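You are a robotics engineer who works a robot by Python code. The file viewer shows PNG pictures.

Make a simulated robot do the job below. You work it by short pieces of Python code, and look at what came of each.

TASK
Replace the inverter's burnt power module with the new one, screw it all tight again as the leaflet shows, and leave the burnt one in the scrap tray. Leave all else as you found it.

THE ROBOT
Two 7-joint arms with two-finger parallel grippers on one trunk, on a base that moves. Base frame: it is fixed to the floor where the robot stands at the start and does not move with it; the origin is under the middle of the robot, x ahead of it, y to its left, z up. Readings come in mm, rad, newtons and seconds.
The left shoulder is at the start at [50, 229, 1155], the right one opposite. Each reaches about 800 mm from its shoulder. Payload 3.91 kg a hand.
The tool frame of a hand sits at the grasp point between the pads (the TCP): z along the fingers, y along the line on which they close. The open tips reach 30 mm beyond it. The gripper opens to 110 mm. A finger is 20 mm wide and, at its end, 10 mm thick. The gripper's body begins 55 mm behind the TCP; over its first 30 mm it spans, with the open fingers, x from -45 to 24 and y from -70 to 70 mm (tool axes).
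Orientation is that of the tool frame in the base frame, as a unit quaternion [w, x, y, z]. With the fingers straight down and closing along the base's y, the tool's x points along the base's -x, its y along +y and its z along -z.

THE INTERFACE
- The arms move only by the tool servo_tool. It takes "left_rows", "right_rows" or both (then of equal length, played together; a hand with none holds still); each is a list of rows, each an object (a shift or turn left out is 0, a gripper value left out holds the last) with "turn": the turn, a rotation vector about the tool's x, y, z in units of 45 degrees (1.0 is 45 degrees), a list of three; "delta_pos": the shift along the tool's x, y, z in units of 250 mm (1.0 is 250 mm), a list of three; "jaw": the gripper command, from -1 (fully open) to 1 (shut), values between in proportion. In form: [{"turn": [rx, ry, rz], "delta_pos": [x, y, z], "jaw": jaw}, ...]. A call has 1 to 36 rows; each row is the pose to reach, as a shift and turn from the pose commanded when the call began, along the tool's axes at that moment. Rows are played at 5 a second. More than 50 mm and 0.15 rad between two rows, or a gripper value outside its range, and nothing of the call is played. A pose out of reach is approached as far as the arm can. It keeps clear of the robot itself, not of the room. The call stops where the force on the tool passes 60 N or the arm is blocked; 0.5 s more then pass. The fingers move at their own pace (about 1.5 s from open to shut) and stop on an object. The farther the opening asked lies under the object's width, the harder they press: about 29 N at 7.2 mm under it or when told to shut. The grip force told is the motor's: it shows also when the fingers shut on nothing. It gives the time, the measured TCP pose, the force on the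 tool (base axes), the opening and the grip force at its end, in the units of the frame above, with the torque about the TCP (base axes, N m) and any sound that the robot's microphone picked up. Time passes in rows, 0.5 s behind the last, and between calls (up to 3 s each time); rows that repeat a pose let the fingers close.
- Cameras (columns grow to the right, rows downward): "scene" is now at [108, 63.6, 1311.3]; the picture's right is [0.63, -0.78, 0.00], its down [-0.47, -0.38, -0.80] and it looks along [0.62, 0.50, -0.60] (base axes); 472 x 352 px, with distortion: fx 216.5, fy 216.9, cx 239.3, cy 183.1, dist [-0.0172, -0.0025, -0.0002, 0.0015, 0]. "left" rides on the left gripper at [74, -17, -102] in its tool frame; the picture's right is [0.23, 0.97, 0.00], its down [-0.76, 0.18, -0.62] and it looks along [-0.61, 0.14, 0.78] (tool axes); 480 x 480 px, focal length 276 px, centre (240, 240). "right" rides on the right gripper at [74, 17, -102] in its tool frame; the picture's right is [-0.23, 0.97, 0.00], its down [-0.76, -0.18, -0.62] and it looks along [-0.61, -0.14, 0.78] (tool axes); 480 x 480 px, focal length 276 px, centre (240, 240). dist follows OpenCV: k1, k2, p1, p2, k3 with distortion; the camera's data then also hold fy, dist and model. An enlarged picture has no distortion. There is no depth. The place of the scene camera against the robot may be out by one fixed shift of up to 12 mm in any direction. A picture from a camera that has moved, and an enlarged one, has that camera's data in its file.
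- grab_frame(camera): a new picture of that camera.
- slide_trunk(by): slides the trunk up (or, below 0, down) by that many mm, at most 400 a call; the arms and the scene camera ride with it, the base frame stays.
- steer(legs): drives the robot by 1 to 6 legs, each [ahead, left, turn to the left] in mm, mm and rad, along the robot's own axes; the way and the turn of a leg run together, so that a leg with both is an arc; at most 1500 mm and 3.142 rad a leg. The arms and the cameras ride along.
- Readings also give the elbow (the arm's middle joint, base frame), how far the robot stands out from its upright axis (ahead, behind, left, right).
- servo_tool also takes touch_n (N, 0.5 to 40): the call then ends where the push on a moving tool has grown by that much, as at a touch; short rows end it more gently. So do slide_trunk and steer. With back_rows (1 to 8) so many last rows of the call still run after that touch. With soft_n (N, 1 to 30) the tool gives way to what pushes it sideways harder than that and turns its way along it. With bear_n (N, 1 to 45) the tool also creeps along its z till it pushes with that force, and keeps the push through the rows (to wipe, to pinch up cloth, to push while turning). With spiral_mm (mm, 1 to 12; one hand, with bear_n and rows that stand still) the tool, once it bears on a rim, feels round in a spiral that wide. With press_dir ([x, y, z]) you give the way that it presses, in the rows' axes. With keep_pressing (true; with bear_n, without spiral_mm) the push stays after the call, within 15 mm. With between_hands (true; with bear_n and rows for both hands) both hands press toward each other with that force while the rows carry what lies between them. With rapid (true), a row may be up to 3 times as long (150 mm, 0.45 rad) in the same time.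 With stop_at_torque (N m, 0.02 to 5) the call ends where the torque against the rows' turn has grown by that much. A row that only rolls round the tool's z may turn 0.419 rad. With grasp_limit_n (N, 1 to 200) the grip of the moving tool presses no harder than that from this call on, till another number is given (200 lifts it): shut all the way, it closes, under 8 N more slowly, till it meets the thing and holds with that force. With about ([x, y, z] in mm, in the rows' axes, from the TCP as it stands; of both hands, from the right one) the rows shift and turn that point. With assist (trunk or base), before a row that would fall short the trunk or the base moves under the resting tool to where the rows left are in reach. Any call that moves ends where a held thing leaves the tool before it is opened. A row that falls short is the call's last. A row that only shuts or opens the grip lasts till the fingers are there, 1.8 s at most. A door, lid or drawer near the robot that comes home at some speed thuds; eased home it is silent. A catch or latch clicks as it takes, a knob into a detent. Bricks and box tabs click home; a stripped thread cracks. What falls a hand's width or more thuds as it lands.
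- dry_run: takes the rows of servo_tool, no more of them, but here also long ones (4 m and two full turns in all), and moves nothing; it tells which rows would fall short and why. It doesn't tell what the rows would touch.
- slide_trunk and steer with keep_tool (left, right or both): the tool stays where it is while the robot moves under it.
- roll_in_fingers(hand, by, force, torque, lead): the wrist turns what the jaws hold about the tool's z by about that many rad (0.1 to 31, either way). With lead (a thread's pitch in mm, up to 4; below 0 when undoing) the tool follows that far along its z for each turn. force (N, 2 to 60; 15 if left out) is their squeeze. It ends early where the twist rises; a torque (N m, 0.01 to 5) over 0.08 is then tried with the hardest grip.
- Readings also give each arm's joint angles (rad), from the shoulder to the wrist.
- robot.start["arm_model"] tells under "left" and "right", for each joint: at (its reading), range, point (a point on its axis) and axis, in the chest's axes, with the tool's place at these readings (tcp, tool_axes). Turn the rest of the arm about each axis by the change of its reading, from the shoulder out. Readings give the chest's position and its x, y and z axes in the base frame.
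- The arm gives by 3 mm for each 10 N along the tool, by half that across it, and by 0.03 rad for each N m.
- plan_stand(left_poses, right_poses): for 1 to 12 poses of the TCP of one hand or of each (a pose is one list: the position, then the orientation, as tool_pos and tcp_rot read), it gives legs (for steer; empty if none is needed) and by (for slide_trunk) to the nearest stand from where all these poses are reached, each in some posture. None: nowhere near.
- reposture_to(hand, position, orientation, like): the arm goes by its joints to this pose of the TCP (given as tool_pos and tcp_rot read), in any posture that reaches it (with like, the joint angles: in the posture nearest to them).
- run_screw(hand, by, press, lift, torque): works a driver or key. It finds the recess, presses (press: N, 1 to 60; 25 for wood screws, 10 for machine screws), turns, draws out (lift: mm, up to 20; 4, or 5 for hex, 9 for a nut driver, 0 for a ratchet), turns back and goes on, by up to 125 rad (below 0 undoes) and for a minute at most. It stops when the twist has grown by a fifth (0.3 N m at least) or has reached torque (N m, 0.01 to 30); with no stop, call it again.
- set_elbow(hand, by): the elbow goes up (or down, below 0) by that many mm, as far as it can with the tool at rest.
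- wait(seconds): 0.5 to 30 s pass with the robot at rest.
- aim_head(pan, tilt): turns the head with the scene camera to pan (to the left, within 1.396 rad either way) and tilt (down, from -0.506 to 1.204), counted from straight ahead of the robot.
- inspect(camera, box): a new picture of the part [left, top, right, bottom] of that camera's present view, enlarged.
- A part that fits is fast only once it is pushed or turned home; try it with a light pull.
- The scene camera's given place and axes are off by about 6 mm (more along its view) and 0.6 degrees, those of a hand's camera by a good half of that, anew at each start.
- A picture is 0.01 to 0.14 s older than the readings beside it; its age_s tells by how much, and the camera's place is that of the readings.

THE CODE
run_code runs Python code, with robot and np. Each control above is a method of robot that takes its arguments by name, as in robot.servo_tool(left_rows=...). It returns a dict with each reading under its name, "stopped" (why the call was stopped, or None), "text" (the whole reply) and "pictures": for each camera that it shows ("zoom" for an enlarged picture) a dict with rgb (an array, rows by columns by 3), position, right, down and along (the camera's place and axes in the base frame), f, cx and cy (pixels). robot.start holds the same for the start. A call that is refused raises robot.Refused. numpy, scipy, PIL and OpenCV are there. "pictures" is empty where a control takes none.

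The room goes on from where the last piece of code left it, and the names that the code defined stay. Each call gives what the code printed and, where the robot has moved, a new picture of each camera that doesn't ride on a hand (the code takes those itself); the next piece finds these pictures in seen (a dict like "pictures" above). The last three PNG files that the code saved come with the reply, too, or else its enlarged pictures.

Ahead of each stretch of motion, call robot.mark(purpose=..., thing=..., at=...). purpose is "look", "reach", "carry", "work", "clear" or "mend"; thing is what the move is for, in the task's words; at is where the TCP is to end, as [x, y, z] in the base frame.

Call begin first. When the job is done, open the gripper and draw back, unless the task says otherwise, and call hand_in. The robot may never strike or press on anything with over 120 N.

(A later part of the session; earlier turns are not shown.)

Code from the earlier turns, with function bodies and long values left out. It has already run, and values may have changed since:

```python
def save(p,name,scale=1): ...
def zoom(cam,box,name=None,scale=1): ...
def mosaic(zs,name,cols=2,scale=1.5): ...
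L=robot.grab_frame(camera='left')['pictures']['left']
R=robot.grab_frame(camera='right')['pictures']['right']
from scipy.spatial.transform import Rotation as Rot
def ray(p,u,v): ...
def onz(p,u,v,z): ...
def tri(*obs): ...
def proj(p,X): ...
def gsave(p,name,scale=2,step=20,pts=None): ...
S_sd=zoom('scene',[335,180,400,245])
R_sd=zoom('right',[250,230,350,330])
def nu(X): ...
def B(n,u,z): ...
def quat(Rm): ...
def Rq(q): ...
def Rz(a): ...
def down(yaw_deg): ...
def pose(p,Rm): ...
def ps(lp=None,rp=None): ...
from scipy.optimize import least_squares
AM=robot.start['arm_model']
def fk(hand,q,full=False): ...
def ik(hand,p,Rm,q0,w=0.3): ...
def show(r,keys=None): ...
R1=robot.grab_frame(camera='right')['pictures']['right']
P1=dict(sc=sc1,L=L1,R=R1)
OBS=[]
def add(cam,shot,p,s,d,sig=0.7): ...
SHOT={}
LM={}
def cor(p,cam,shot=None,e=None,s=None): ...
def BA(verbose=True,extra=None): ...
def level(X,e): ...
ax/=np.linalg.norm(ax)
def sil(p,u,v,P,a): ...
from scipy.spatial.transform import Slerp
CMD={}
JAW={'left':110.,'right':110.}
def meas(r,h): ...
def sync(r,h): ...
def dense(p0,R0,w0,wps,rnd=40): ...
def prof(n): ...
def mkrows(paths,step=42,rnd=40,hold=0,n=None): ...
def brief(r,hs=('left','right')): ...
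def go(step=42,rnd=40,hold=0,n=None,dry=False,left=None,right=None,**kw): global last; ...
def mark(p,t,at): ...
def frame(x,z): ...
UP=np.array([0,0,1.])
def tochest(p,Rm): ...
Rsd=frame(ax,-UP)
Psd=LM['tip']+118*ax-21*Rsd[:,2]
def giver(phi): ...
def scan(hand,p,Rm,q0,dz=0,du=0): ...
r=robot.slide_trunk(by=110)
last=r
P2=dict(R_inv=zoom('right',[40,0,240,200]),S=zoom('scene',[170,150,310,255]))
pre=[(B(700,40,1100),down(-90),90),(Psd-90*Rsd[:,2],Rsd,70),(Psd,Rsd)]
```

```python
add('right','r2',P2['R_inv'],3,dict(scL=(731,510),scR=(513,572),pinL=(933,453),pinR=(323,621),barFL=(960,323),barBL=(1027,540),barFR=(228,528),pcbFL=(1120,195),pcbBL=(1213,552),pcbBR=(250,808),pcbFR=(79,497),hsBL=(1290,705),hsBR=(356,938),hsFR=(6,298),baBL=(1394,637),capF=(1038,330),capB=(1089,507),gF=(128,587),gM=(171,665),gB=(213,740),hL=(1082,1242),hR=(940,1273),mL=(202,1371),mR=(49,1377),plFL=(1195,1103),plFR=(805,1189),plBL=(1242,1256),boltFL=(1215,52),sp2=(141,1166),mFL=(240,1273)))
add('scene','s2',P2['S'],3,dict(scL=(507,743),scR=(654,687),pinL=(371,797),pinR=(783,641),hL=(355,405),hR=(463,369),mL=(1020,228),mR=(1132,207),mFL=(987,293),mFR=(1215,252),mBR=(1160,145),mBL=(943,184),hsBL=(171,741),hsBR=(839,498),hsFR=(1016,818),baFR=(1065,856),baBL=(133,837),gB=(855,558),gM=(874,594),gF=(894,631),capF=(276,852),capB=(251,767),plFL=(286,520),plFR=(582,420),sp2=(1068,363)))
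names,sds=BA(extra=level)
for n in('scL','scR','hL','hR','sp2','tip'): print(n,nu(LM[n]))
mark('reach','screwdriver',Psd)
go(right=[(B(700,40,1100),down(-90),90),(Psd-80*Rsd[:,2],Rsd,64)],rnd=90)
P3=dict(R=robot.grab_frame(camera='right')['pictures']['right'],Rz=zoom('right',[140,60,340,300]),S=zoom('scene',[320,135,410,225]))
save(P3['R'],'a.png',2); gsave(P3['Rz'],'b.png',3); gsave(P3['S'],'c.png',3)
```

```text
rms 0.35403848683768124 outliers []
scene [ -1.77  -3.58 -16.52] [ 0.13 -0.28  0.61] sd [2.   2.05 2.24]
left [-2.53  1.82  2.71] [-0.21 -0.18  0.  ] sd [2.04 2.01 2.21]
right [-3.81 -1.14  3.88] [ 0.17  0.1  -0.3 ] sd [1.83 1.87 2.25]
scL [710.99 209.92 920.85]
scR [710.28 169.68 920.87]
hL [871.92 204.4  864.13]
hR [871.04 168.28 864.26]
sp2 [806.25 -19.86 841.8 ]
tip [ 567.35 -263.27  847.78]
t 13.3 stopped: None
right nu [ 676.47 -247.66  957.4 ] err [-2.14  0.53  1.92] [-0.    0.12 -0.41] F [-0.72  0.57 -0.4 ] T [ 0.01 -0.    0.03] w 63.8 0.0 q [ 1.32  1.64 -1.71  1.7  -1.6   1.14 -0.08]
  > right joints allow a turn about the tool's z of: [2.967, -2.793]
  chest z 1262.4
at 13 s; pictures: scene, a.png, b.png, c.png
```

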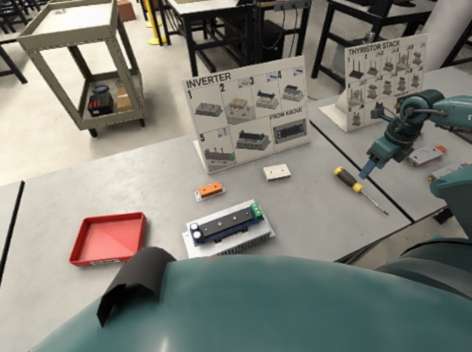

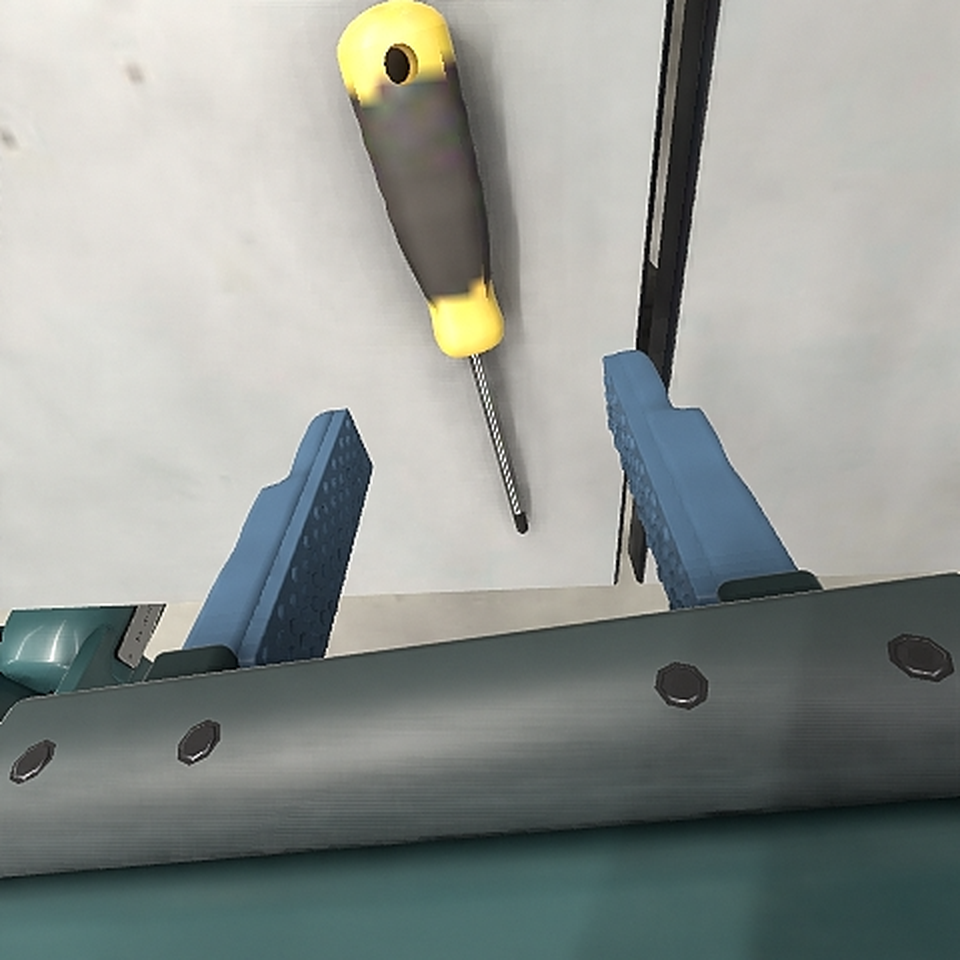

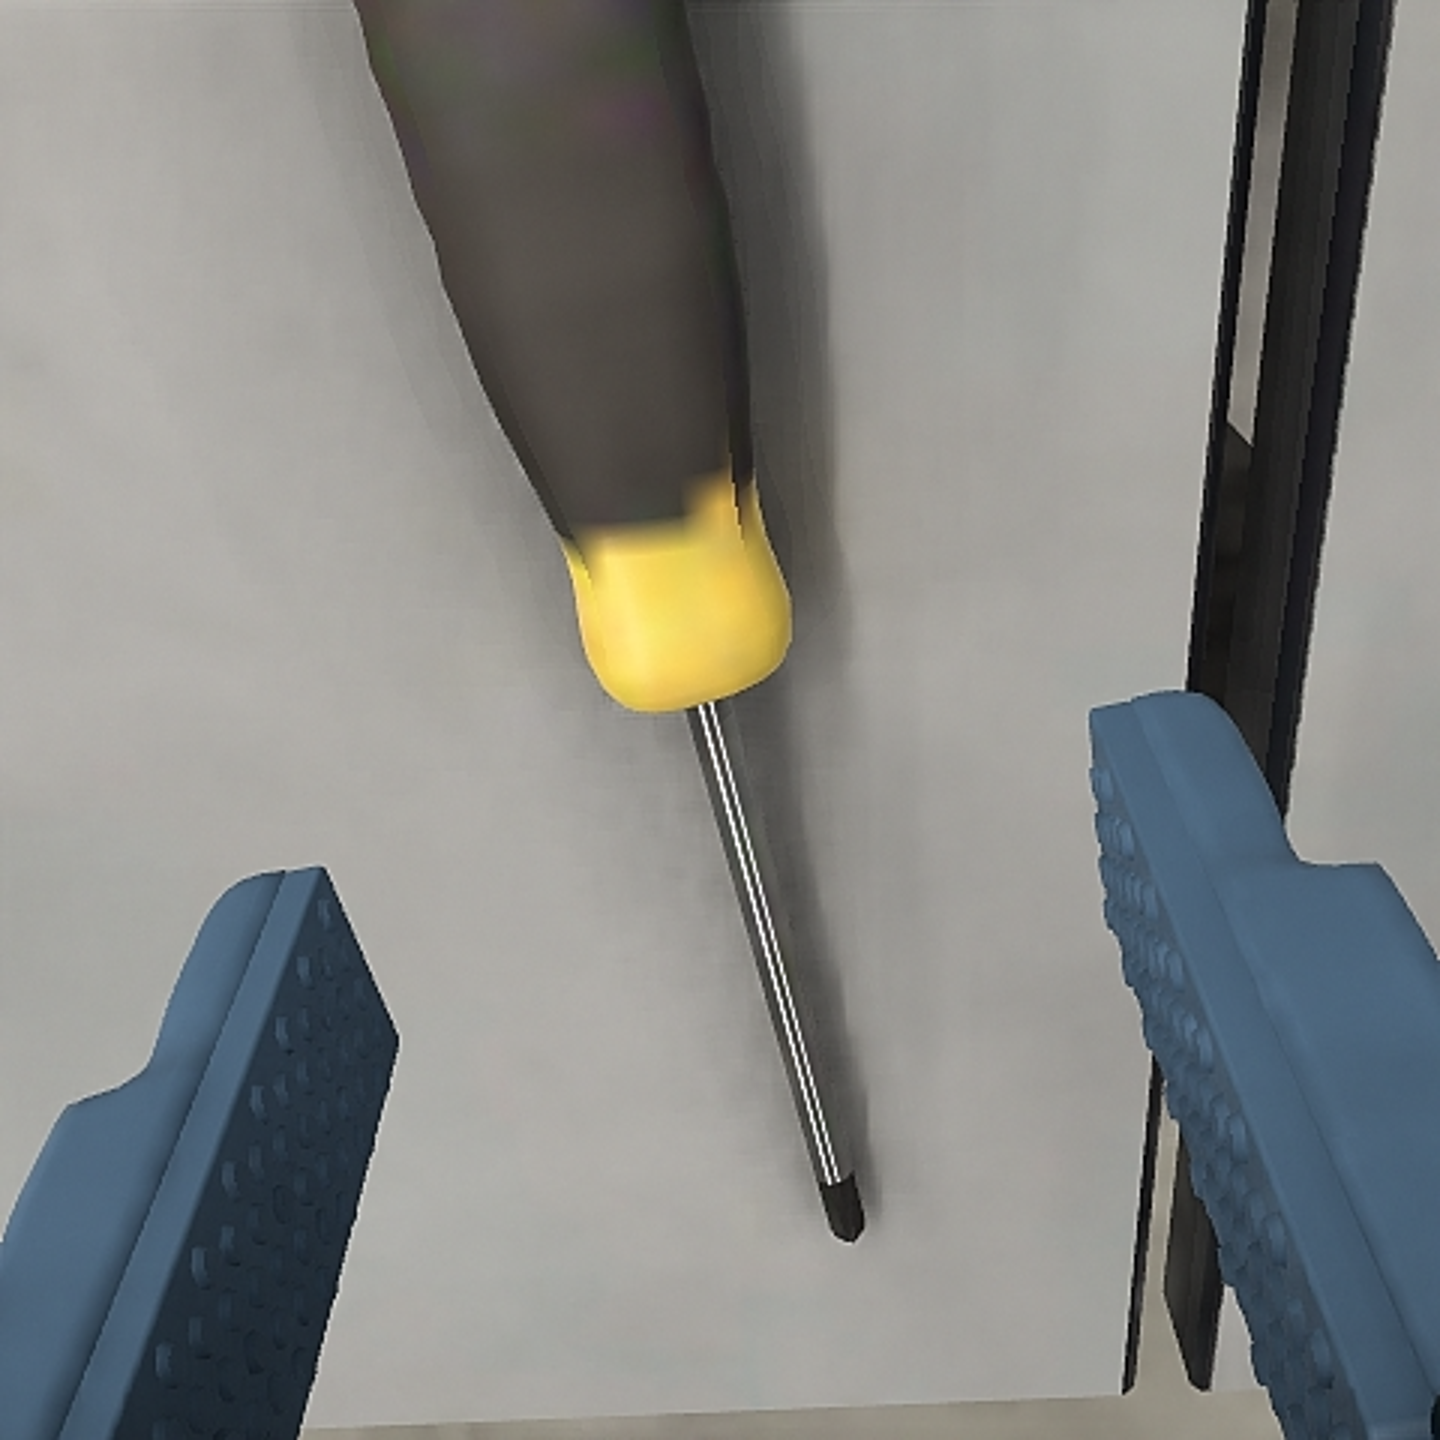

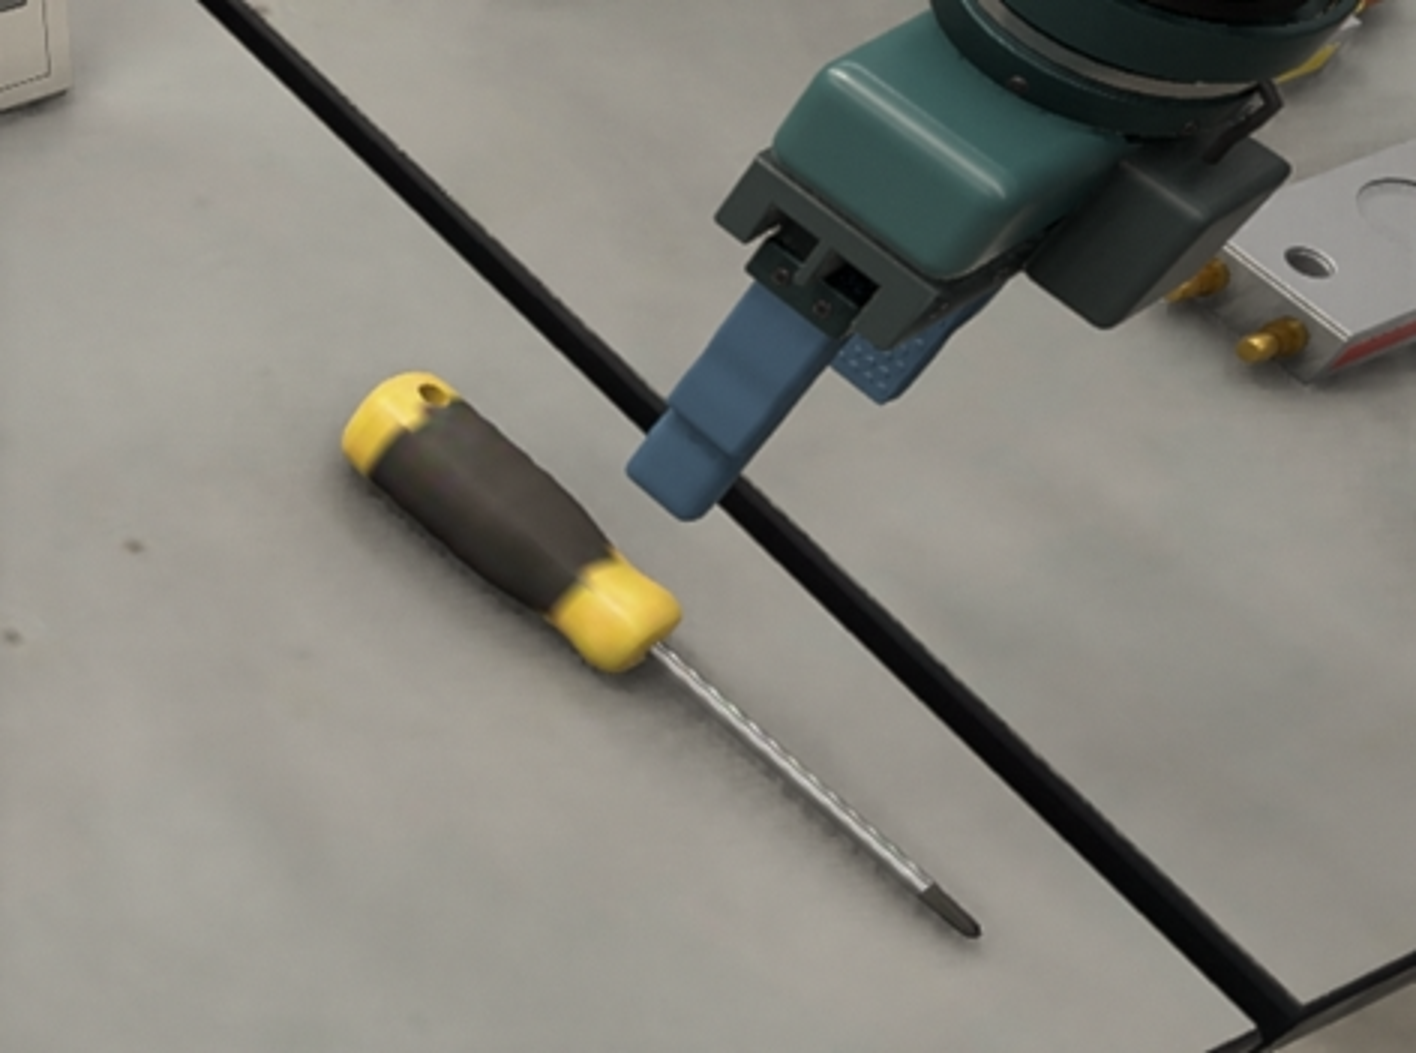

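```python
def intool(p,r,h):
    t,Rm=meas(r,h); q=dict(p); q['position']=Rm.T@(p['position']-t)
    for k in('right','down','along'): q[k]=Rm.T@p[k]
    return q
NOM={'right':intool(P3['R'],last,'right'),'left':intool(L,robot.start,'left')}
for h in NOM: print(h,NOM[h]['position'],NOM[h]['right'],NOM[h]['along'])
q=intool(R,robot.start,'right'); print(q['position'],q['right'],q['along'])
def tcam(p,h,e=None):
    q=dict(p)
    for k in('position','right','down','along'): q[k]=NOM[h][k]
    return cor(q,h,e=e,s=np.zeros(6))
FING=[('right',P3['Rz'],324/3,867/3,(10,-31.9,30)),('right',P3['Rz'],398/3,1040/3,(-10,-31.9,30)),('right',P3['Rz'],1091/3,712/3,(10,31.9,30)),
('right',P1['R_h'],868/3,772/3,(10,-55,30)),('right',P1['R_h'],969/3,955/3,(-10,-55,30)),('right',R1,702/2,338/2,(10,55,30)),('right',R1,700/2,408/2,(-10,55,30)),
('left',L,265/2,314/2,(10,-55,30)),('left',L,266/2,383/2,(-10,-55,30)),('left',L,695/2,408/2,(10,55,30)),('left',L,664/2,461/2,(-10,55,30))]
for h,p,u,v,X in FING:
    c=tcam(p,h); print(h,X,onz(c,u,v,30),onz(tcam(p,h,np.zeros(6)),u,v,30))
```

```text
right [  73.22   17.01 -101.01] [-0.23  0.97 -0.  ] [-0.61 -0.14  0.78]
left [  74.4  -17.4 -103.6] [ 0.23  0.97 -0.  ] [-0.61  0.14  0.78]
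[  72.33   16.96 -101.47] [-0.22  0.97  0.  ] [-0.61 -0.14  0.78]
right (10, -31.9, 30) [  5.56 -38.77  30.  ] [  3.96 -36.51  30.  ]
right (-10, -31.9, 30) [-14.19 -38.92  30.  ] [-16.44 -36.8   30.  ]
right (10, 31.9, 30) [ 5.46 29.06 30.  ] [ 3.45 33.41 30.  ]
right (10, -55, 30) [  5.55 -62.78  30.  ] [  4.1  -61.24  30.  ]
right (-10, -55, 30) [-14.47 -62.86  30.  ] [-16.58 -61.47  30.  ]
right (10, 55, 30) [ 5.28 52.89 30.  ] [ 3.12 58.   30.  ]
right (-10, 55, 30) [-14.96  52.77  30.  ] [-17.81  57.79  30.  ]
left (10, -55, 30) [  6.34 -59.3   30.  ] [ 10.11 -57.41  30.  ]
left (-10, -55, 30) [-13.41 -59.25  30.  ] [ -9.68 -57.3   30.  ]
left (10, 55, 30) [ 5.71 57.05 30.  ] [ 9.63 59.61 30.  ]
left (-10, 55, 30) [-13.31  56.55  30.  ] [-9.45 59.1  30.  ]
at 13 s; pictures: none, as the robot has not moved
```

```python
print(P1['R']['position'],P1['R_inv']['position'],P2['R_inv']['position'],P3['R']['position'],P3['Rz']['position'])
print(P1['sc']['position'],P2['S']['position'],P3['S']['position'])
def nomcam(h):
    sg=1 if h=='right' else -1
    pos=np.array([74.,17*sg,-102]); 
    C=np.mean([np.array([q['right'],q['down'],q['along']]).T for q in ([NOM['right'],intool(R,robot.start,'right')] if h=='right' else [NOM['left']])],0)
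    U,_,Vt=np.linalg.svd(C); C=U@Vt
    return dict(position=pos,right=C[:,0],down=C[:,1],along=C[:,2])
NOM={h:nomcam(h) for h in NOM}
add('right','r3',P3['Rz'],3,dict(tip=(850,1241),neck=(838,1186)),1.5)
add('scene','s3',P3['S'],3,dict(tip=(978,935),neck=(927,889),sp3=(133,546),sp4=(12,637)),1.2)
add('right','r3',P3['R'],2,dict(sp3=(134,71),sp4=(7,138)),0.7)
add('scene','s1',P1['S_sd'],3,dict(sp3=(165,543)),2)
TOOLOBS=[] # extra hooks
def extra(X,e):
    out=level(X,e)+[(X['sp3'][2]-X['sp2'][2])/.7,(X['sp4'][2]-X['sp2'][2])/.7]
    # fingertip corners: solve common tip z, half width, gap offset by linear fit
    A=[];b=[]
    for h,p,u,v,Xt in FING:
        c=tcam(p,h,e[2 if h=='right' else 1]); o,d=ray(c,u,v); d=d/d[2]
        P=o+d*(0-o[2])
        A.append([d[0],-np.sign(Xt[0]),0]); b.append(-P[0])
        A.append([d[1],0,-np.sign(Xt[1])]); b.append(Xt[1]-P[1])
    A=np.array(A)/.3;b=np.array(b)/.3
    A=np.vstack([A,[1/4,0,0]]);b=np.r_[b,28/4]
    s=np.linalg.lstsq(A,b,rcond=None)[0]; extra.s=s
    return np.r_[out,A@s-b]
names,sds=BA(extra=extra); print('tipz, halfwidth, gap',extra.s)
for n,s in zip(names,sds):
    if n in('scL','scR','hL','hR','sp2','sp3','sp4','tip','neck'): print(n,nu(LM[n]),s)
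print({k:v[:3] for k,v in SHOT.items()})
cS=cor(P3['S'],'scene','s3'); t_,R_=meas(last,'right')
o,d=ray(cS,884/3,403/3); ot=R_.T@(o-t_); dt=R_.T@d
for y in (32.7,-32.7): print('far finger corner in tool',ot+dt*(y-ot[1])/dt[1])
```

```text
[ 474.   610.3 1204. ] [ 474.   610.3 1204. ] [ 474.4  610.7 1313.6] [ 782.9   95.3 1062.1] [ 782.9   95.3 1062.1]
[ 297.7  436.2 1287.4] [ 297.9  436.4 1397.3] [ 297.7  436.3 1394.7]
rms 2.741007813059969 outliers [('s1', 'sp3', array([-44.8, -23.9]))]
scene [ -5.36  -1.14 -15.77] [ 0.13 -0.21  0.55] sd [1.33 1.73 1.89]
left [-1.26  0.95  2.73] [-0.17  0.01 -0.08] sd [0.62 1.33 1.68]
right [ 0.45 -4.24  4.92] [ 0.19  0.01 -0.39] sd [0.36 1.29 1.72]
tipz, halfwidth, gap [26.97  9.52  0.72]
hL [870.31 208.09 863.57] [1.08 0.73 2.34]
hR [869.48 172.06 863.7 ] [1.07 0.71 2.32]
neck [ 581.15 -255.13  850.4 ] [0.94 0.85 2.29]
scL [710.06 213.6  919.85] [0.76 0.59 2.17]
scR [709.37 173.44 919.92] [0.76 0.58 2.16]
sp2 [804.99 -15.7  841.52] [1.04 0.74 2.25]
sp3 [ 761.25 -146.57  841.56] [0.94 0.96 2.31]
sp4 [748.59 -95.81 841.6 ] [0.96 1.01 2.3 ]
tip [ 566.18 -257.86  848.29] [0.92 0.86 2.27]
{'l0': array([-0.06,  0.16, -0.27]), 'r0': array([-0.25, -0.45, -0.2 ]), 'r1': array([ 0.78, -0.01,  0.81]), 's0': array([1.58, 2.03, 0.27]), 's1': array([-0.93,  0.13,  0.18]), 'r2': array([-0.02, -0.43,  0.12]), 's2': array([-0.64,  0.06,  0.49]), 'r3': array([ 0.28, -0.39, -1.14]), 's3': array([-0.42, -0.46, -0.34])}
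far finger corner in tool [-10.1  32.7  25.4]
far finger corner in tool [-24.27 -32.7  -29.43]
at 13 s; pictures: none, as the robot has not moved
```

```python
OBS[:]=[o for o in OBS if not(o[1]=='s1' and o[3]=='sp3')]
names,sds=BA(extra=extra); print(extra.s)
def fitline(obs,P0_,a0):
    # obs: (pic,u,v) points lying on the axis image
    e1=np.cross(a0,[0.3,0.5,0.8]);e1/=np.linalg.norm(e1);e2=np.cross(a0,e1)
    rs=[ray(*o) for o in obs]
    def mk(x):
        a=a0+x[2]*e1+x[3]*e2; return P0_+x[0]*e1+x[1]*e2,a/np.linalg.norm(a)
    def f(x):
        P,a=mk(x); return [(o-P)@np.cross(d,a)/np.linalg.norm(np.cross(d,a)) for o,d in rs]
    s=least_squares(f,np.zeros(4)); return *mk(s.x),s.fun
c1=cor(P1['S_sd'],'scene','s1'); c0=cor(S_sd,'scene','s0'); cr=cor(R_sd,'right','r0'); c3=cor(P3['Rz'],'right','r3'); c3f=cor(P3['R'],'right','r3'); cS=cor(P3['S'],'scene','s3')
ob=[(c1,1173/3,885/3),(c1,728/3,524/3),(c1,327/3,221/3),(cr,146/2,168/2),(cr,473/2,433/2),(c3,838/3,1182/3),(c3,706/3,706/3),(c3,523/3,5/3),(c3f,395/2,60/2),(cS,927/3,889/3),(cS,657/3,650/3),(c0,538/2,570/2),(c0,421/2,322/2)]
P_,ax,res=fitline(ob,LM['tip'],ax); print(nu(P_),nu(ax),np.degrees(np.arctan2(nu(ax)[1],nu(ax)[0])),np.degrees(np.arcsin(ax[2])),res)
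SD_TIP=P_.copy(); SD_AX=ax.copy()
for uv in [(790,610),(750,480),(735,270),(688,5),(583,640),(565,540),(445,280),(357,5)]: print(sil(c3,uv[0]/3,uv[1]/3,P_,ax),end='')
print()
for uv in [(452,45),(338,50),(400,0)]: print(sil(c3f,uv[0]/2,uv[1]/2,P_,ax),end='')
print(nu(P_+118*ax))
```

```text
rms 0.37782819967693737 outliers []
scene [ -5.24  -0.96 -16.13] [ 0.1  -0.23  0.59] sd [1.32 1.72 1.88]
left [-1.28  0.86  2.52] [-0.11  0.02 -0.07] sd [0.62 1.31 1.66]
right [ 0.43 -4.32  4.6 ] [ 0.26  0.01 -0.37] sd [0.36 1.28 1.7 ]
[27.52  9.56  0.97]
[ 565.72 -257.58  848.08] [0.99 0.14 0.06] 7.982222566878724 3.527488209105482 [-0.38  1.06 -0.41 -0.09 -0.48  0.2  -0.22  0.5  -0.25 -0.    0.04  0.05  0.04]
(np.float64(109.1), np.float64(13.0))(np.float64(125.9), np.float64(11.8))(np.float64(148.5), np.float64(15.3))(np.float64(173.3), np.float64(16.4))(np.float64(112.7), np.float64(-12.7))(np.float64(125.1), np.float64(-11.2))(np.float64(155.8), np.float64(-15.3))(np.float64(181.4), np.float64(-15.2))
(np.float64(192.0), np.float64(16.2))(np.float64(198.4), np.float64(-14.7))(np.float64(204.4), np.float64(5.3))[ 682.35 -241.22  855.34]
at 13 s; pictures: none, as the robot has not moved
```

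```python
p,Rm=meas(last,'right'); CMD['right']=((p+CMD['right'][0])/2,CMD['right'][1])
Rsd=frame(SD_AX,-UP); Psd=SD_TIP+118*SD_AX-19*Rsd[:,2]
mark('reach','screwdriver',Psd)
go(right=[(Psd-40*Rsd[:,2],Rsd,56),(Psd,Rsd,50)],step=25,rnd=15)
def grip(h,w,n=1,**kw):
    global last
    j=float(np.clip(1-2*w/110,-1,1)); r=robot.servo_tool(**{h+'_rows':[dict(jaw=j)]*n},**kw); JAW[h]=w; last=r; brief(r,(h,)); return r
if last['stopped'] is None and abs(last['right_wrist_force'][2])<5:
    grip('right',0)
SD_PICK=(CMD['right'][0].copy(),CMD['right'][1].copy()); SD_PICK_M=meas(last,'right')
P4=dict(R=robot.grab_frame(camera='right')['pictures']['right'],S=zoom('scene',[320,145,410,225]))
save(P4['R'],'a.png',2); gsave(P4['S'],'b.png',2)
```

```text
t 14.9 stopped: None
right nu [ 679.31 -242.03  875.8 ] err [-1.88 -0.65  1.49] [-0.15 -0.23 -0.39] F [-0.44 -0.68 -0.1 ] T [-0.01 -0.   -0.02] w 50.3 0.1 q [ 1.17  1.5  -1.8   1.58 -1.61  0.88 -0.06]
  > right joints allow a turn about the tool's z of: [2.967, -2.793]
  chest z 1262.4
t 15.7 stopped: None
right nu [ 679.58 -241.94  875.5 ] err [-1.62 -0.56  1.19] [-0.23 -0.02 -0.14] F [1.25 0.28 0.1 ] T [ 0.01 -0.06  0.02] w 26.6 29.6 q [ 1.17  1.5  -1.8   1.58 -1.61  0.88 -0.07]
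  > right joints allow a turn about the tool's z of: [2.967, -2.793]
  chest z 1262.4
at 16 s; pictures: scene, a.png, b.png
```

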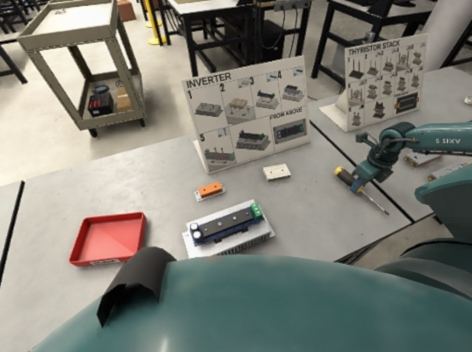

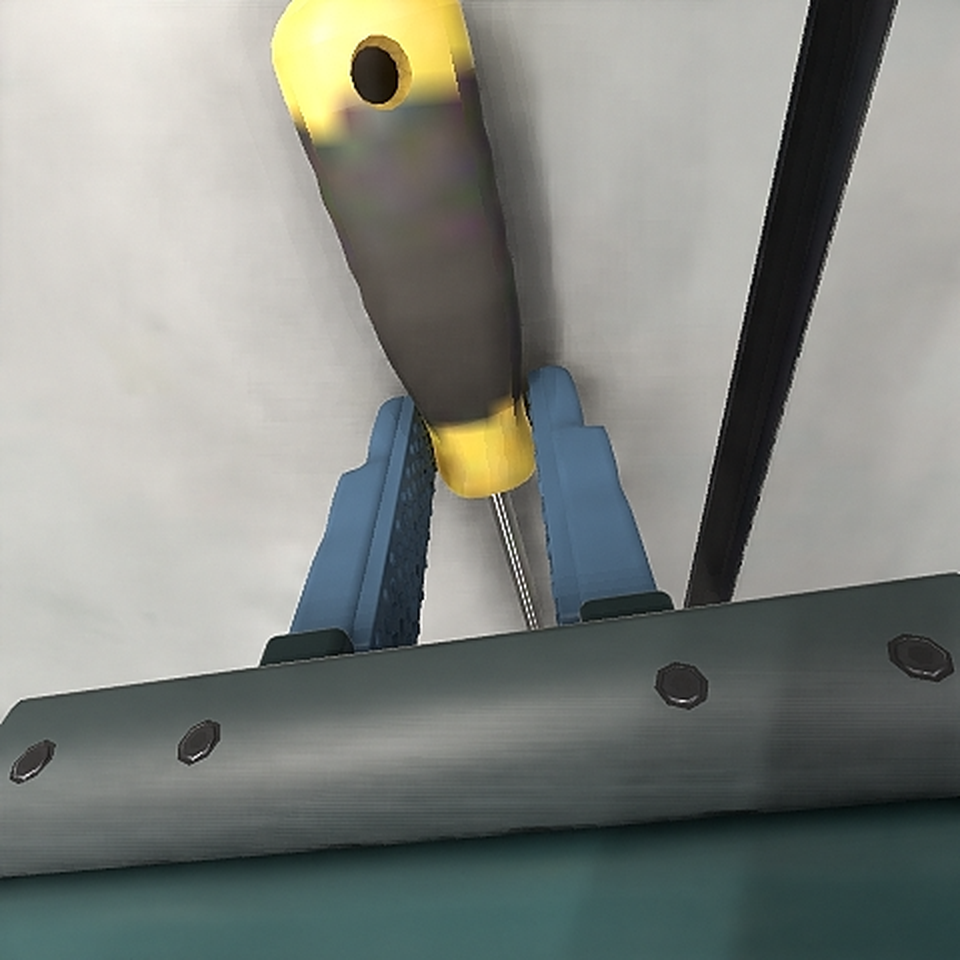

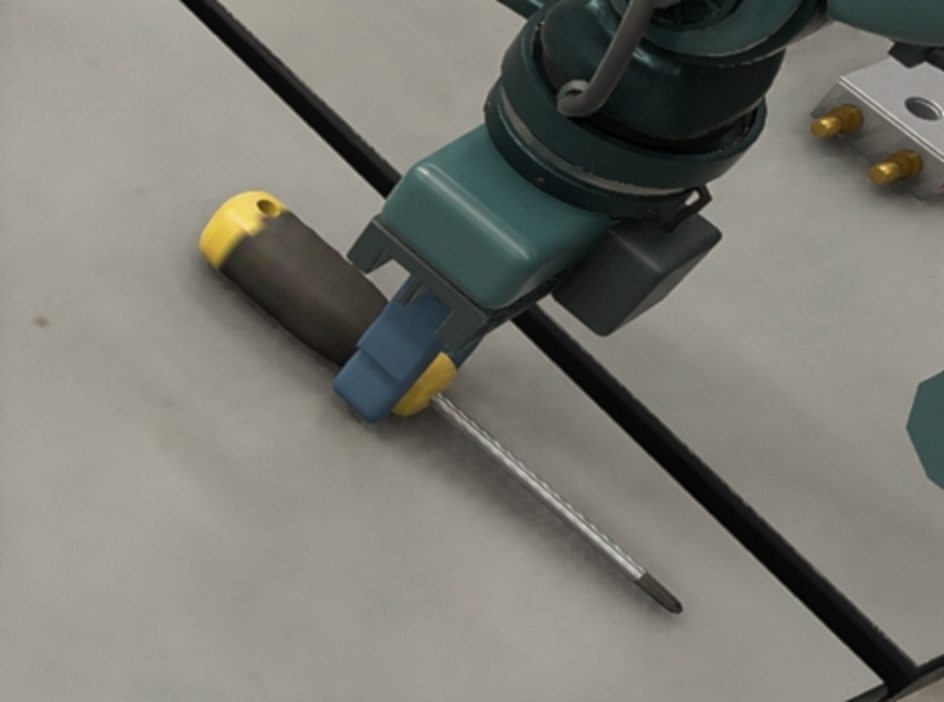

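```python
CMD['right']=(meas(last,'right')[0],CMD['right'][1]); SD_PICK=(CMD['right'][0].copy(),CMD['right'][1].copy())
def plan_ho(phi,n_,u_,z_):
    Rg=giver(phi); pg=B(n_,u_,z_)-20*Rg[:,2]; Rl=down(phi-180); pl=B(n_,u_,z_+52)
    p0,R0=CMD['right']
    rw=[(p0+UP*130,R0),(B(720,60,1085),Slerp([0,1],Rot.from_matrix([R0,Rg]))(0.7).as_matrix()),(pg,Rg)]
    lw=[(B(700,560,1190),down((phi-180)*.6),80),(pl+UP*100,Rl,66)]
    return rw,lw,pg,Rg,pl,Rl
for a in ((75,700,320,1070),(75,690,290,1075)):
    rw,lw,pg,Rg,pl,Rl=plan_ho(*a)
    go(dry=True,right=rw,left=lw,rnd=80)
    go(dry=True,right=rw+[(pg,Rg)],left=lw+[(pl,Rl)],rnd=80)
    Ln,pos,rot,W=dense(*CMD['right'],0,rw,80)
    tips=np.array([nu(p+r_.apply([-118,0,20])) for p,r_ in zip(pos[::100],rot[::100])]); print(tips.round()[[0,1,2,4,6,8,10,12,14]].tolist())
```

```text
21 rows: left hand would fall short: row 19, 20, 21 (row 19: joint 2 at its end (1 is at the shoulder); short by 31.0 mm and 0.087 rad; another posture of the arm reaches the last pose; with assist the robot looks for a place from which the rows are in reach)
21 rows: left hand would fall short: row 16, 17, 18, 19, 20, 21 (row 16: joint 2 at its end (1 is at the shoulder); short by 14.0 mm and 0.035 rad; another posture of the arm reaches the last pose; with assist the robot looks for a place from which the rows are in reach)
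[[564.0, -258.0, 848.0], [564.0, -258.0, 901.0], [566.0, -252.0, 944.0], [581.0, -208.0, 973.0], [608.0, -137.0, 967.0], [641.0, -59.0, 965.0], [673.0, 30.0, 968.0], [690.0, 139.0, 962.0], [697.0, 260.0, 954.0]]
21 rows: left hand would fall short: row 18, 19, 20, 21 (row 18: joint 2 at its end (1 is at the shoulder); short by 26.0 mm and 0.07 rad; another posture of the arm reaches the last pose; with assist the robot looks for a place from which the rows are in reach)
21 rows: left hand would fall short: row 16, 17, 18, 19, 20, 21 (row 16: joint 2 at its end (1 is at the shoulder); short by 36.0 mm and 0.105 rad; another posture of the arm reaches the last pose; with assist the robot looks for a place from which the rows are in reach)
[[564.0, -258.0, 848.0], [564.0, -258.0, 900.0], [566.0, -253.0, 942.0], [579.0, -213.0, 973.0], [605.0, -145.0, 968.0], [636.0, -70.0, 965.0], [668.0, 12.0, 967.0], [686.0, 114.0, 965.0], [689.0, 231.0, 958.0]]
at 16 s; pictures: scene
```

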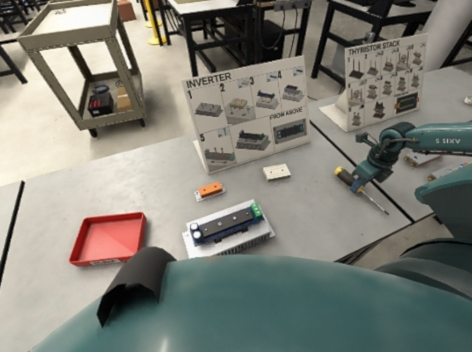

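```python
HO=(75,690,320,1075)
rw,lw,pg,Rg,pl,Rl=plan_ho(*HO)
cp=np.array(last['chest position']);Rc=np.array(last['chest axes']).T
ql=scan('left',pl+UP*90,Rl,np.array([2.1,0.3,-1.8,1.8,2.0,-1.35,0.]));print(ql)
mark('carry','screwdriver (to the other hand)',pg)
go(right=rw,rnd=80,step=40)
P5=dict(R=robot.grab_frame(camera='right')['pictures']['right'],S=robot.grab_frame(camera='scene')['pictures']['scene'])
save(P5['R'],'a.png',2); save(P5['S'],'b.png',2.5)
```

```text
(array([ 2.26,  0.36, -1.81,  1.93,  2.18, -1.4 , -0.38]), np.float64(0.0), np.float64(0.59), array([283., 321., 184.]))
t 17.9 stopped: stopped in row 9 (right hand): the held thing left the tool; the commanded pose is now the measured one
right nu [ 693.77 -151.12 1027.5 ] err [   8.95 -451.8   -47.5 ] [-66.14  27.49 -42.24] F [ 0.23 -0.44  0.2 ] T [-0.04  0.01 -0.01] w 0.0 15.4 q [ 1.33  1.76 -1.55  1.98 -1.39  1.03 -0.21]
  > right joints allow a turn about the tool's z of: [3.142, -2.793]
  > stopped in row 9 (right hand): the held thing left the tool; the commanded pose is now the measured one
  chest z 1259.7
at 18 s; pictures: scene, a.png, b.png
```

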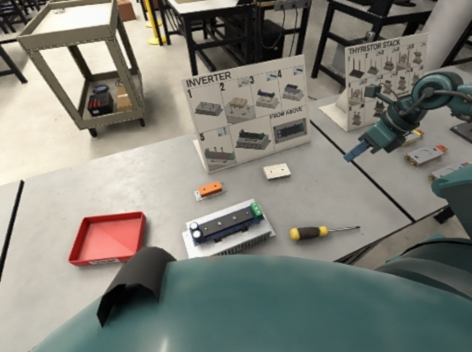

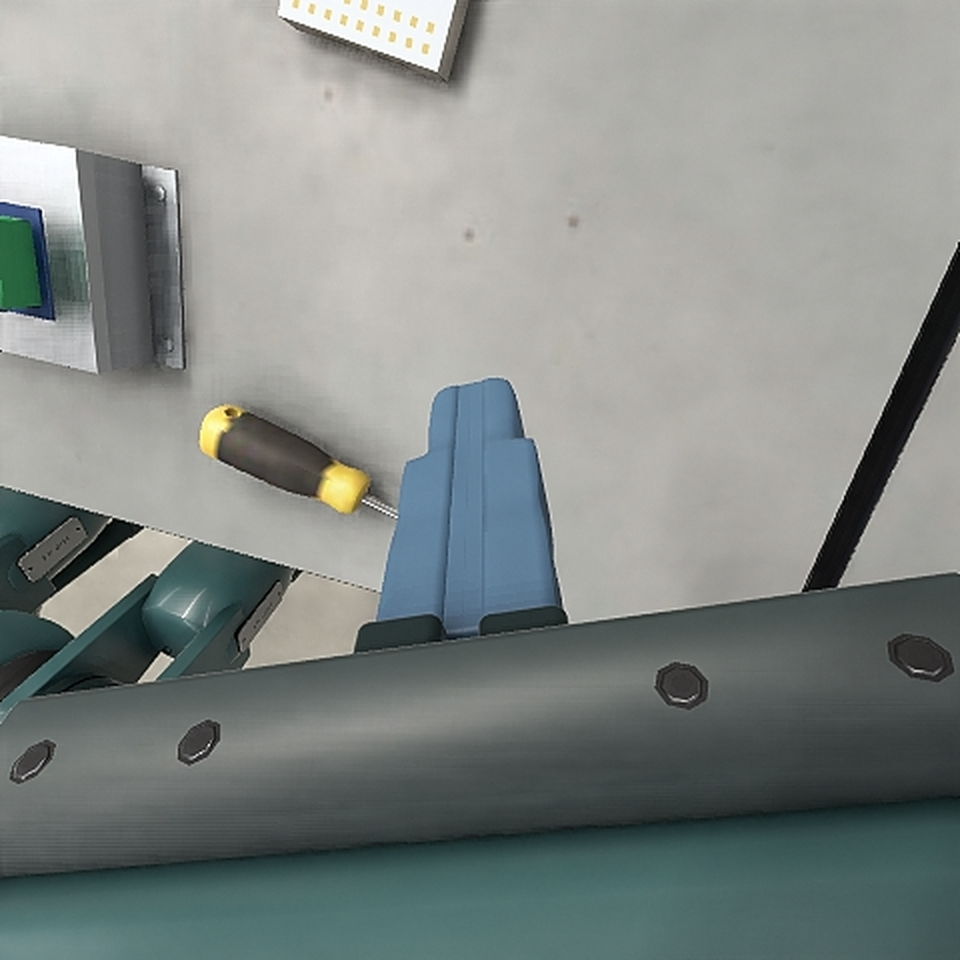

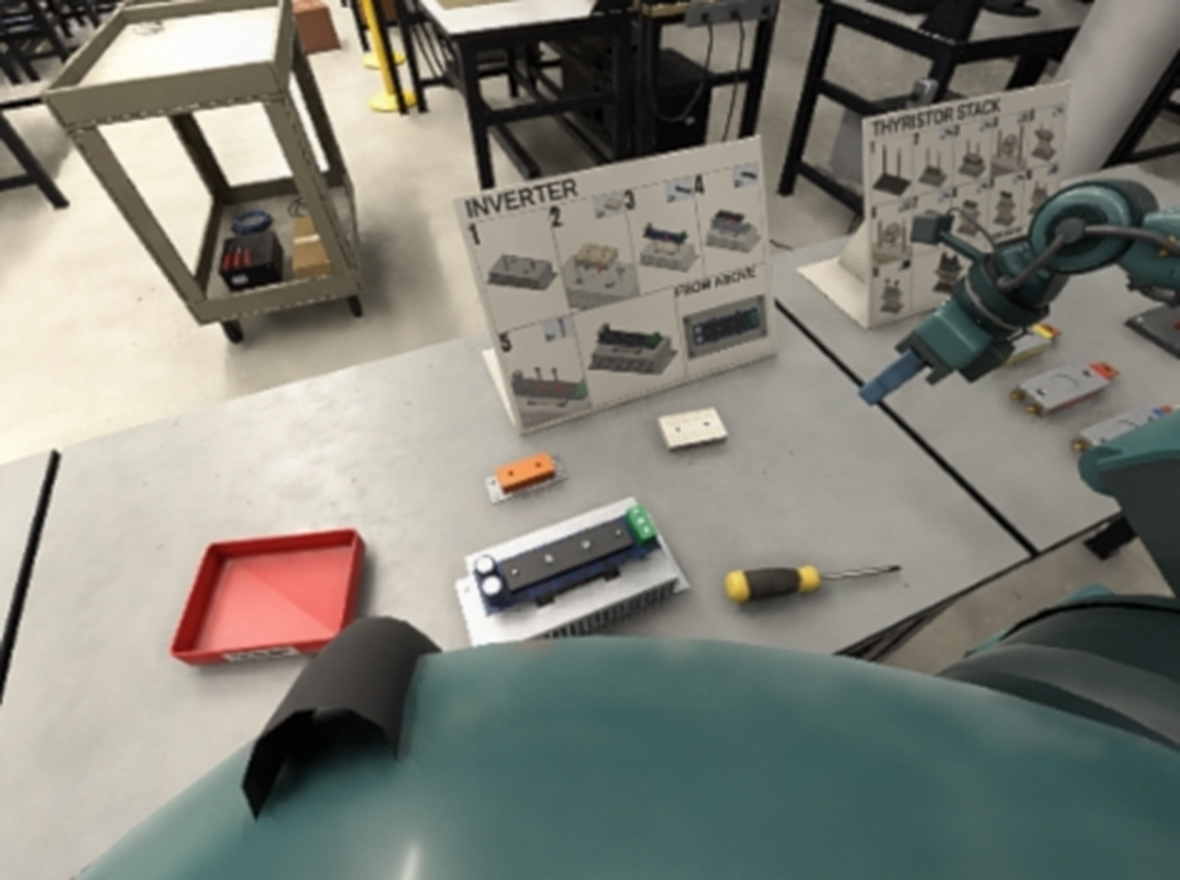

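```python
P5['Sz']=zoom('scene',[282,205,368,262]); P5['Rz']=zoom('right',[70,160,230,300])
gsave(P5['Sz'],'a.png',3); gsave(P5['Rz'],'b.png',2.5)
print(last['text'])
```

```text
time: 17.9
left_tool_pos: [323.1, 948.0, 1113.7]
left_tcp_rot: [0.0, -0.214, 0.977, -0.001]
left_wrist_force: [-0.1, 0.2, -0.7]
left_torque: [-0.01, -0.02, -0.03]
left_grip_width: 109.8
left_grip_force: 0.0
left_joint angles: [0.033, 1.669, 0.052, 2.033, 1.696, -1.604, 0.464]
left_elbow: [22.8, 938.7, 1288.3]
right_tool_pos: [690.1, 167.1, 1027.5]
right_tcp_rot: [-0.138, 0.907, 0.374, 0.134]
right_wrist_force: [0.4, -0.3, 0.2]
right_torque: [-0.04, -0.01, -0.01]
right_grip_width: 0.0
right_grip_force: 15.4
right_joint angles: [1.335, 1.765, -1.555, 1.984, -1.391, 1.03, -0.211]
right_elbow: [415.6, -61.7, 1269.1]
right joints allow a turn about the tool's z of: [3.142, -2.793]
trunk travel left (down, up): [-479.0, 24.0]
robot x, y, heading: [185.9, 420.0, 0.433]
stands out: [417.0, 295.0, 600.0, 590.0]
chest position: [184.4, 422.3, 1259.7]
chest axes: [[0.9084, 0.4181, -0.0001], [-0.4181, 0.9084, 0.0002], [0.0002, -0.0002, 1.0]]
head pan, tilt: [-0.398, 0.899]
stopped in row 9 (right hand): the held thing left the tool; the commanded pose is now the measured one
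at 18 s; pictures: a.png, b.png
```

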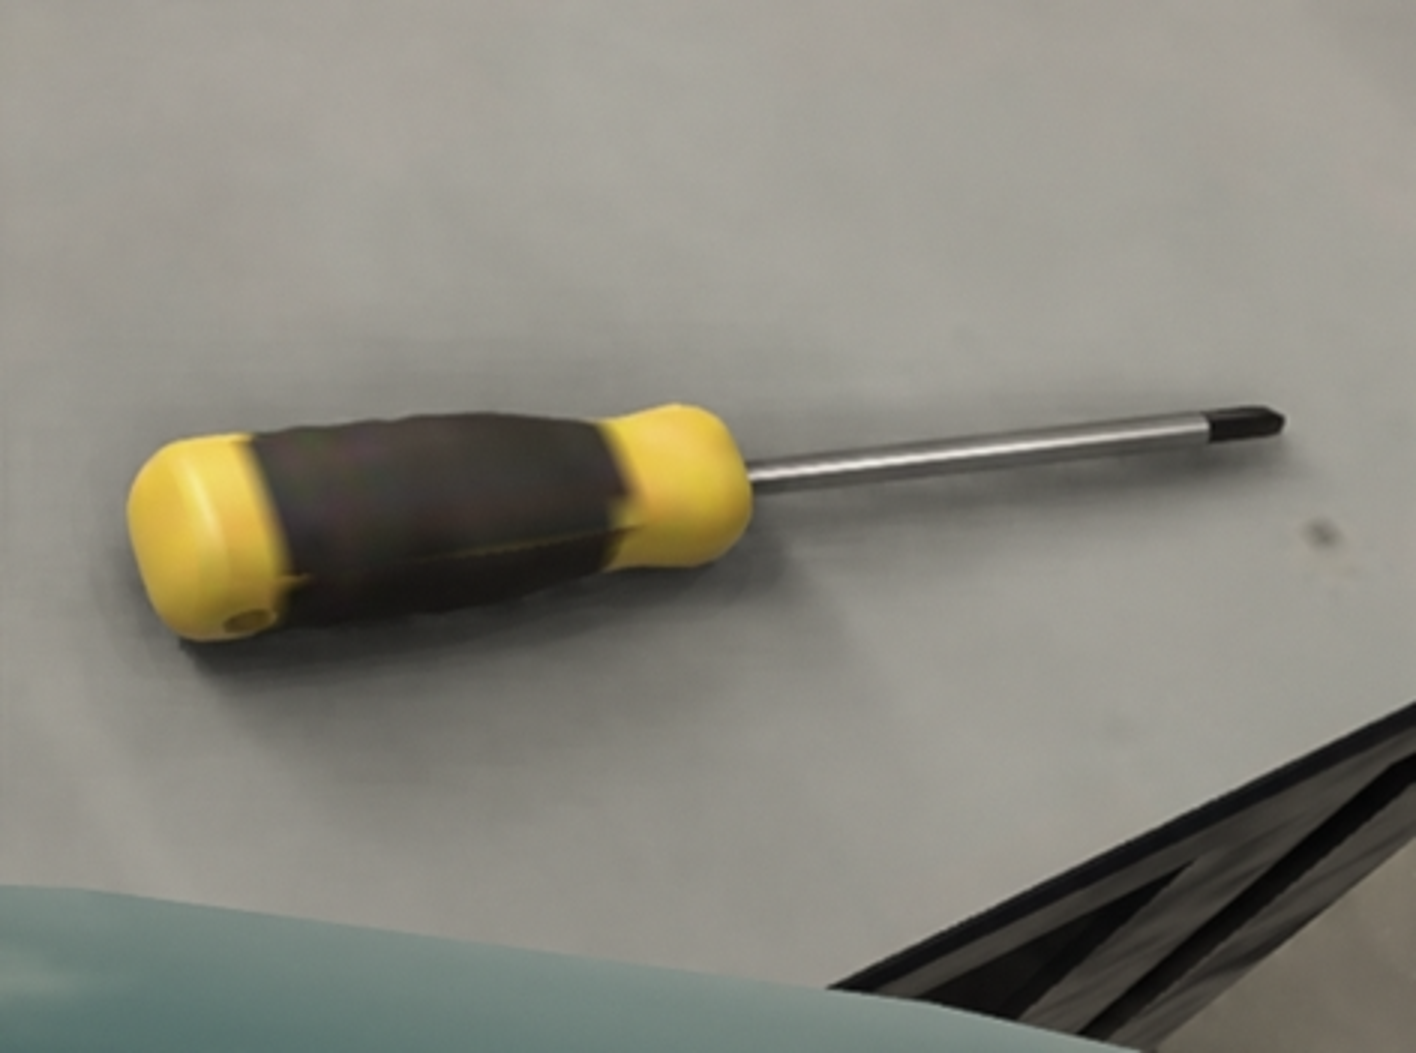

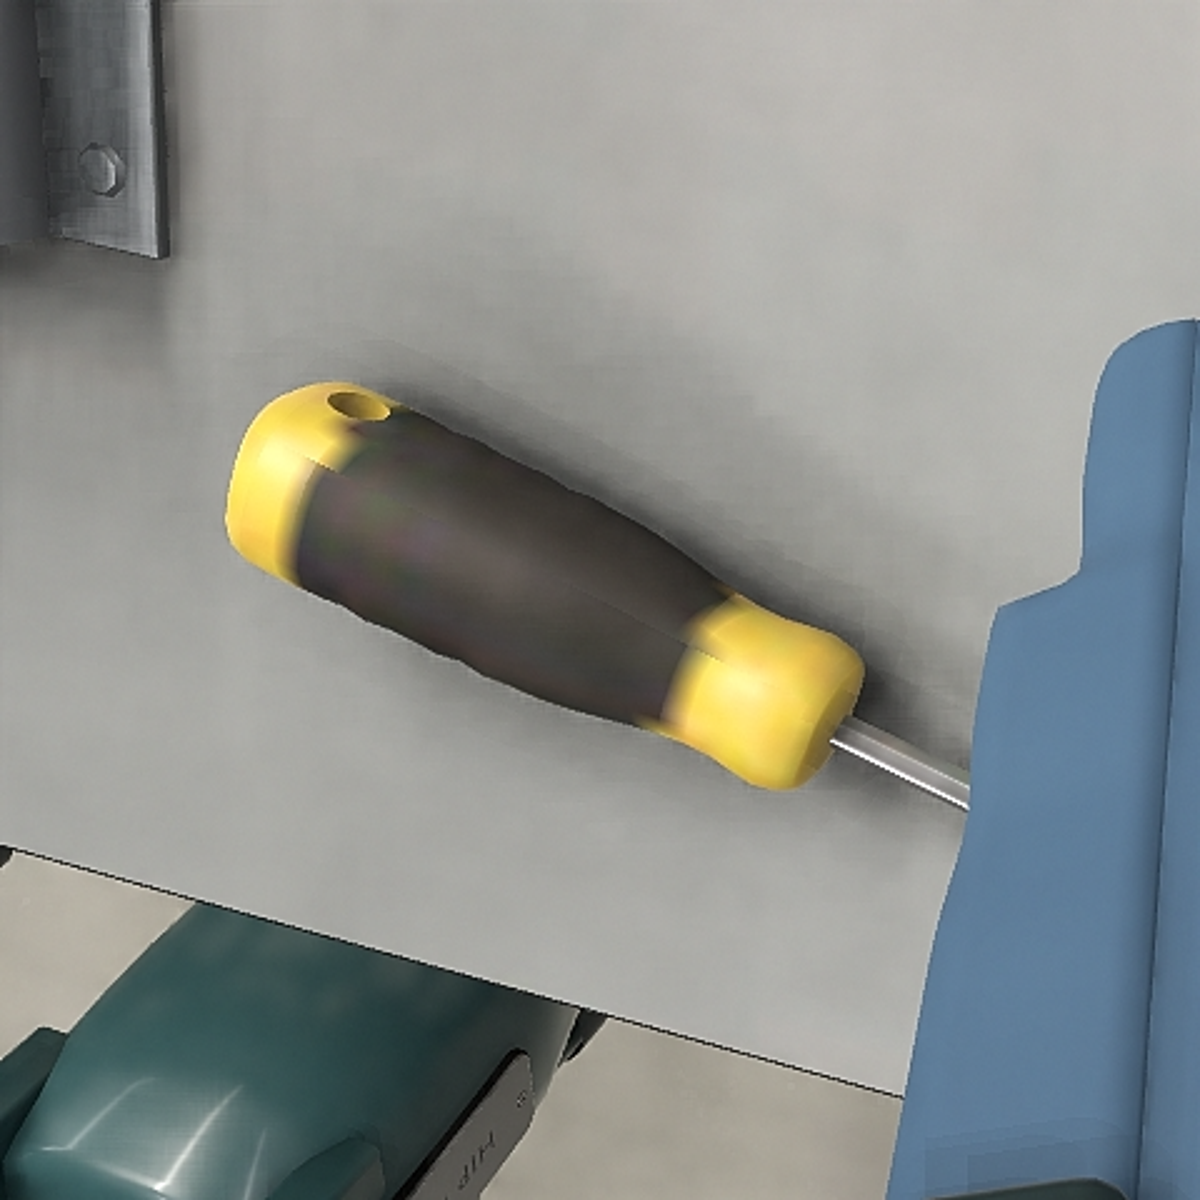

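```python
add('right','r5',P5['Rz'],2.5,dict(baFR=(160,257),boltFR=(100,168)),1.0)
add('right','r5',P5['R'],2,dict(sp3=(573,221),sp4=(469,235),sp2=(328,94),hsFR=(99,373),hsBR=(76,148),mFR=(440,73),mFL=(278,14)),0.7)
names,sds=BA(extra=extra); print(extra.s)
cS=cor(P5['Sz'],'scene'); cR=cor(P5['Rz'],'right','r5')
tip0=onz(cS,1284/3,420/3,848); rear0=onz(cS,200/3,540/3,860); a0=(rear0-tip0)/np.linalg.norm(rear0-tip0)
ob=[(cS,1210/3,427/3),(cS,755/3,476/3),(cS,460/3,510/3),(cS,265/3,533/3),(cR,965/2.5,790/2.5),(cR,842/2.5,730/2.5),(cR,520/2.5,577/2.5),(cR,350/2.5,496/2.5)]
P_,a_,res=fitline(ob,tip0,a0); print(nu(P_),nu(a_),np.degrees(np.arctan2(nu(a_)[1],nu(a_)[0])),np.degrees(np.arcsin(a_[2])),res)
print(sil(cS,1284/3,420/3,P_,a_),sil(cR,842/2.5,730/2.5,P_,a_),sil(cR,232/2.5,470/2.5,P_,a_))
for uv in [(840,640),(770,612),(660,537),(570,488),(400,405),(770,790),(680,738),(560,705),(460,660),(300,585)]: print(sil(cR,uv[0]/2.5,uv[1]/2.5,P_,a_),end='')
print(nu(P_+155*a_))
```

```text
rms 0.3966090873076618 outliers []
scene [ -5.02  -0.63 -16.09] [ 0.08 -0.26  0.61] sd [1.3  1.61 1.8 ]
left [-1.4   0.58  2.62] [-0.09  0.06 -0.08] sd [0.62 1.21 1.52]
right [ 0.38 -4.54  4.57] [ 0.3   0.02 -0.35] sd [0.34 1.17 1.55]
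[28.13  9.58  1.13]
[ 571.17 -151.24  847.73] [0.28 0.96 0.07] 73.90674120929586 3.9096961181483554 [-0.11  0.2   0.05 -0.14 -0.08  0.1   0.   -0.02]
(np.float64(-0.3), np.float64(-0.3)) (np.float64(101.4), np.float64(0.1)) (np.float64(206.4), np.float64(-4.3))
(np.float64(108.1), np.float64(12.9))(np.float64(120.1), np.float64(12.1))(np.float64(141.2), np.float64(15.4))(np.float64(157.5), np.float64(16.2))(np.float64(187.6), np.float64(16.5))(np.float64(107.3), np.float64(-13.4))(np.float64(123.8), np.float64(-12.1))(np.float64(142.9), np.float64(-15.5))(np.float64(160.2), np.float64(-15.9))(np.float64(188.0), np.float64(-16.0))[614.04  -2.66 858.3 ]
at 18 s; pictures: none, as the robot has not moved
```

```python
JAW['right']=0.
R2=frame(a_,-UP); A2=P_+154*a_
mark('mend','screwdriver',A2-13*R2[:,2])
go(right=[(A2-95*R2[:,2]+B(10,-25,0),R2,58),(A2-45*R2[:,2],R2,58)],rnd=40,step=32)
P6=dict(R=robot.grab_frame(camera='right')['pictures']['right'])
c=cor(P6['R'],'right'); gsave(c,'a.png',2,pts=[P_+s*a_ for s in (0,50,100,154,200)])
```

```text
t 21.8 stopped: None
right nu [613.49  -7.86 901.3 ] err [ 0.57 -1.29 -1.82] [-0.25  0.05 -0.06] F [-0.72  0.13  0.  ] T [-0.05  0.01  0.01] w 57.8 0.0 q [ 1.03  1.41 -1.7   2.3  -2.08  1.1  -0.31]
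  > right joints allow a turn about the tool's z of: [3.316, -2.618]
  chest z 1259.7
at 22 s; pictures: scene, a.png
```

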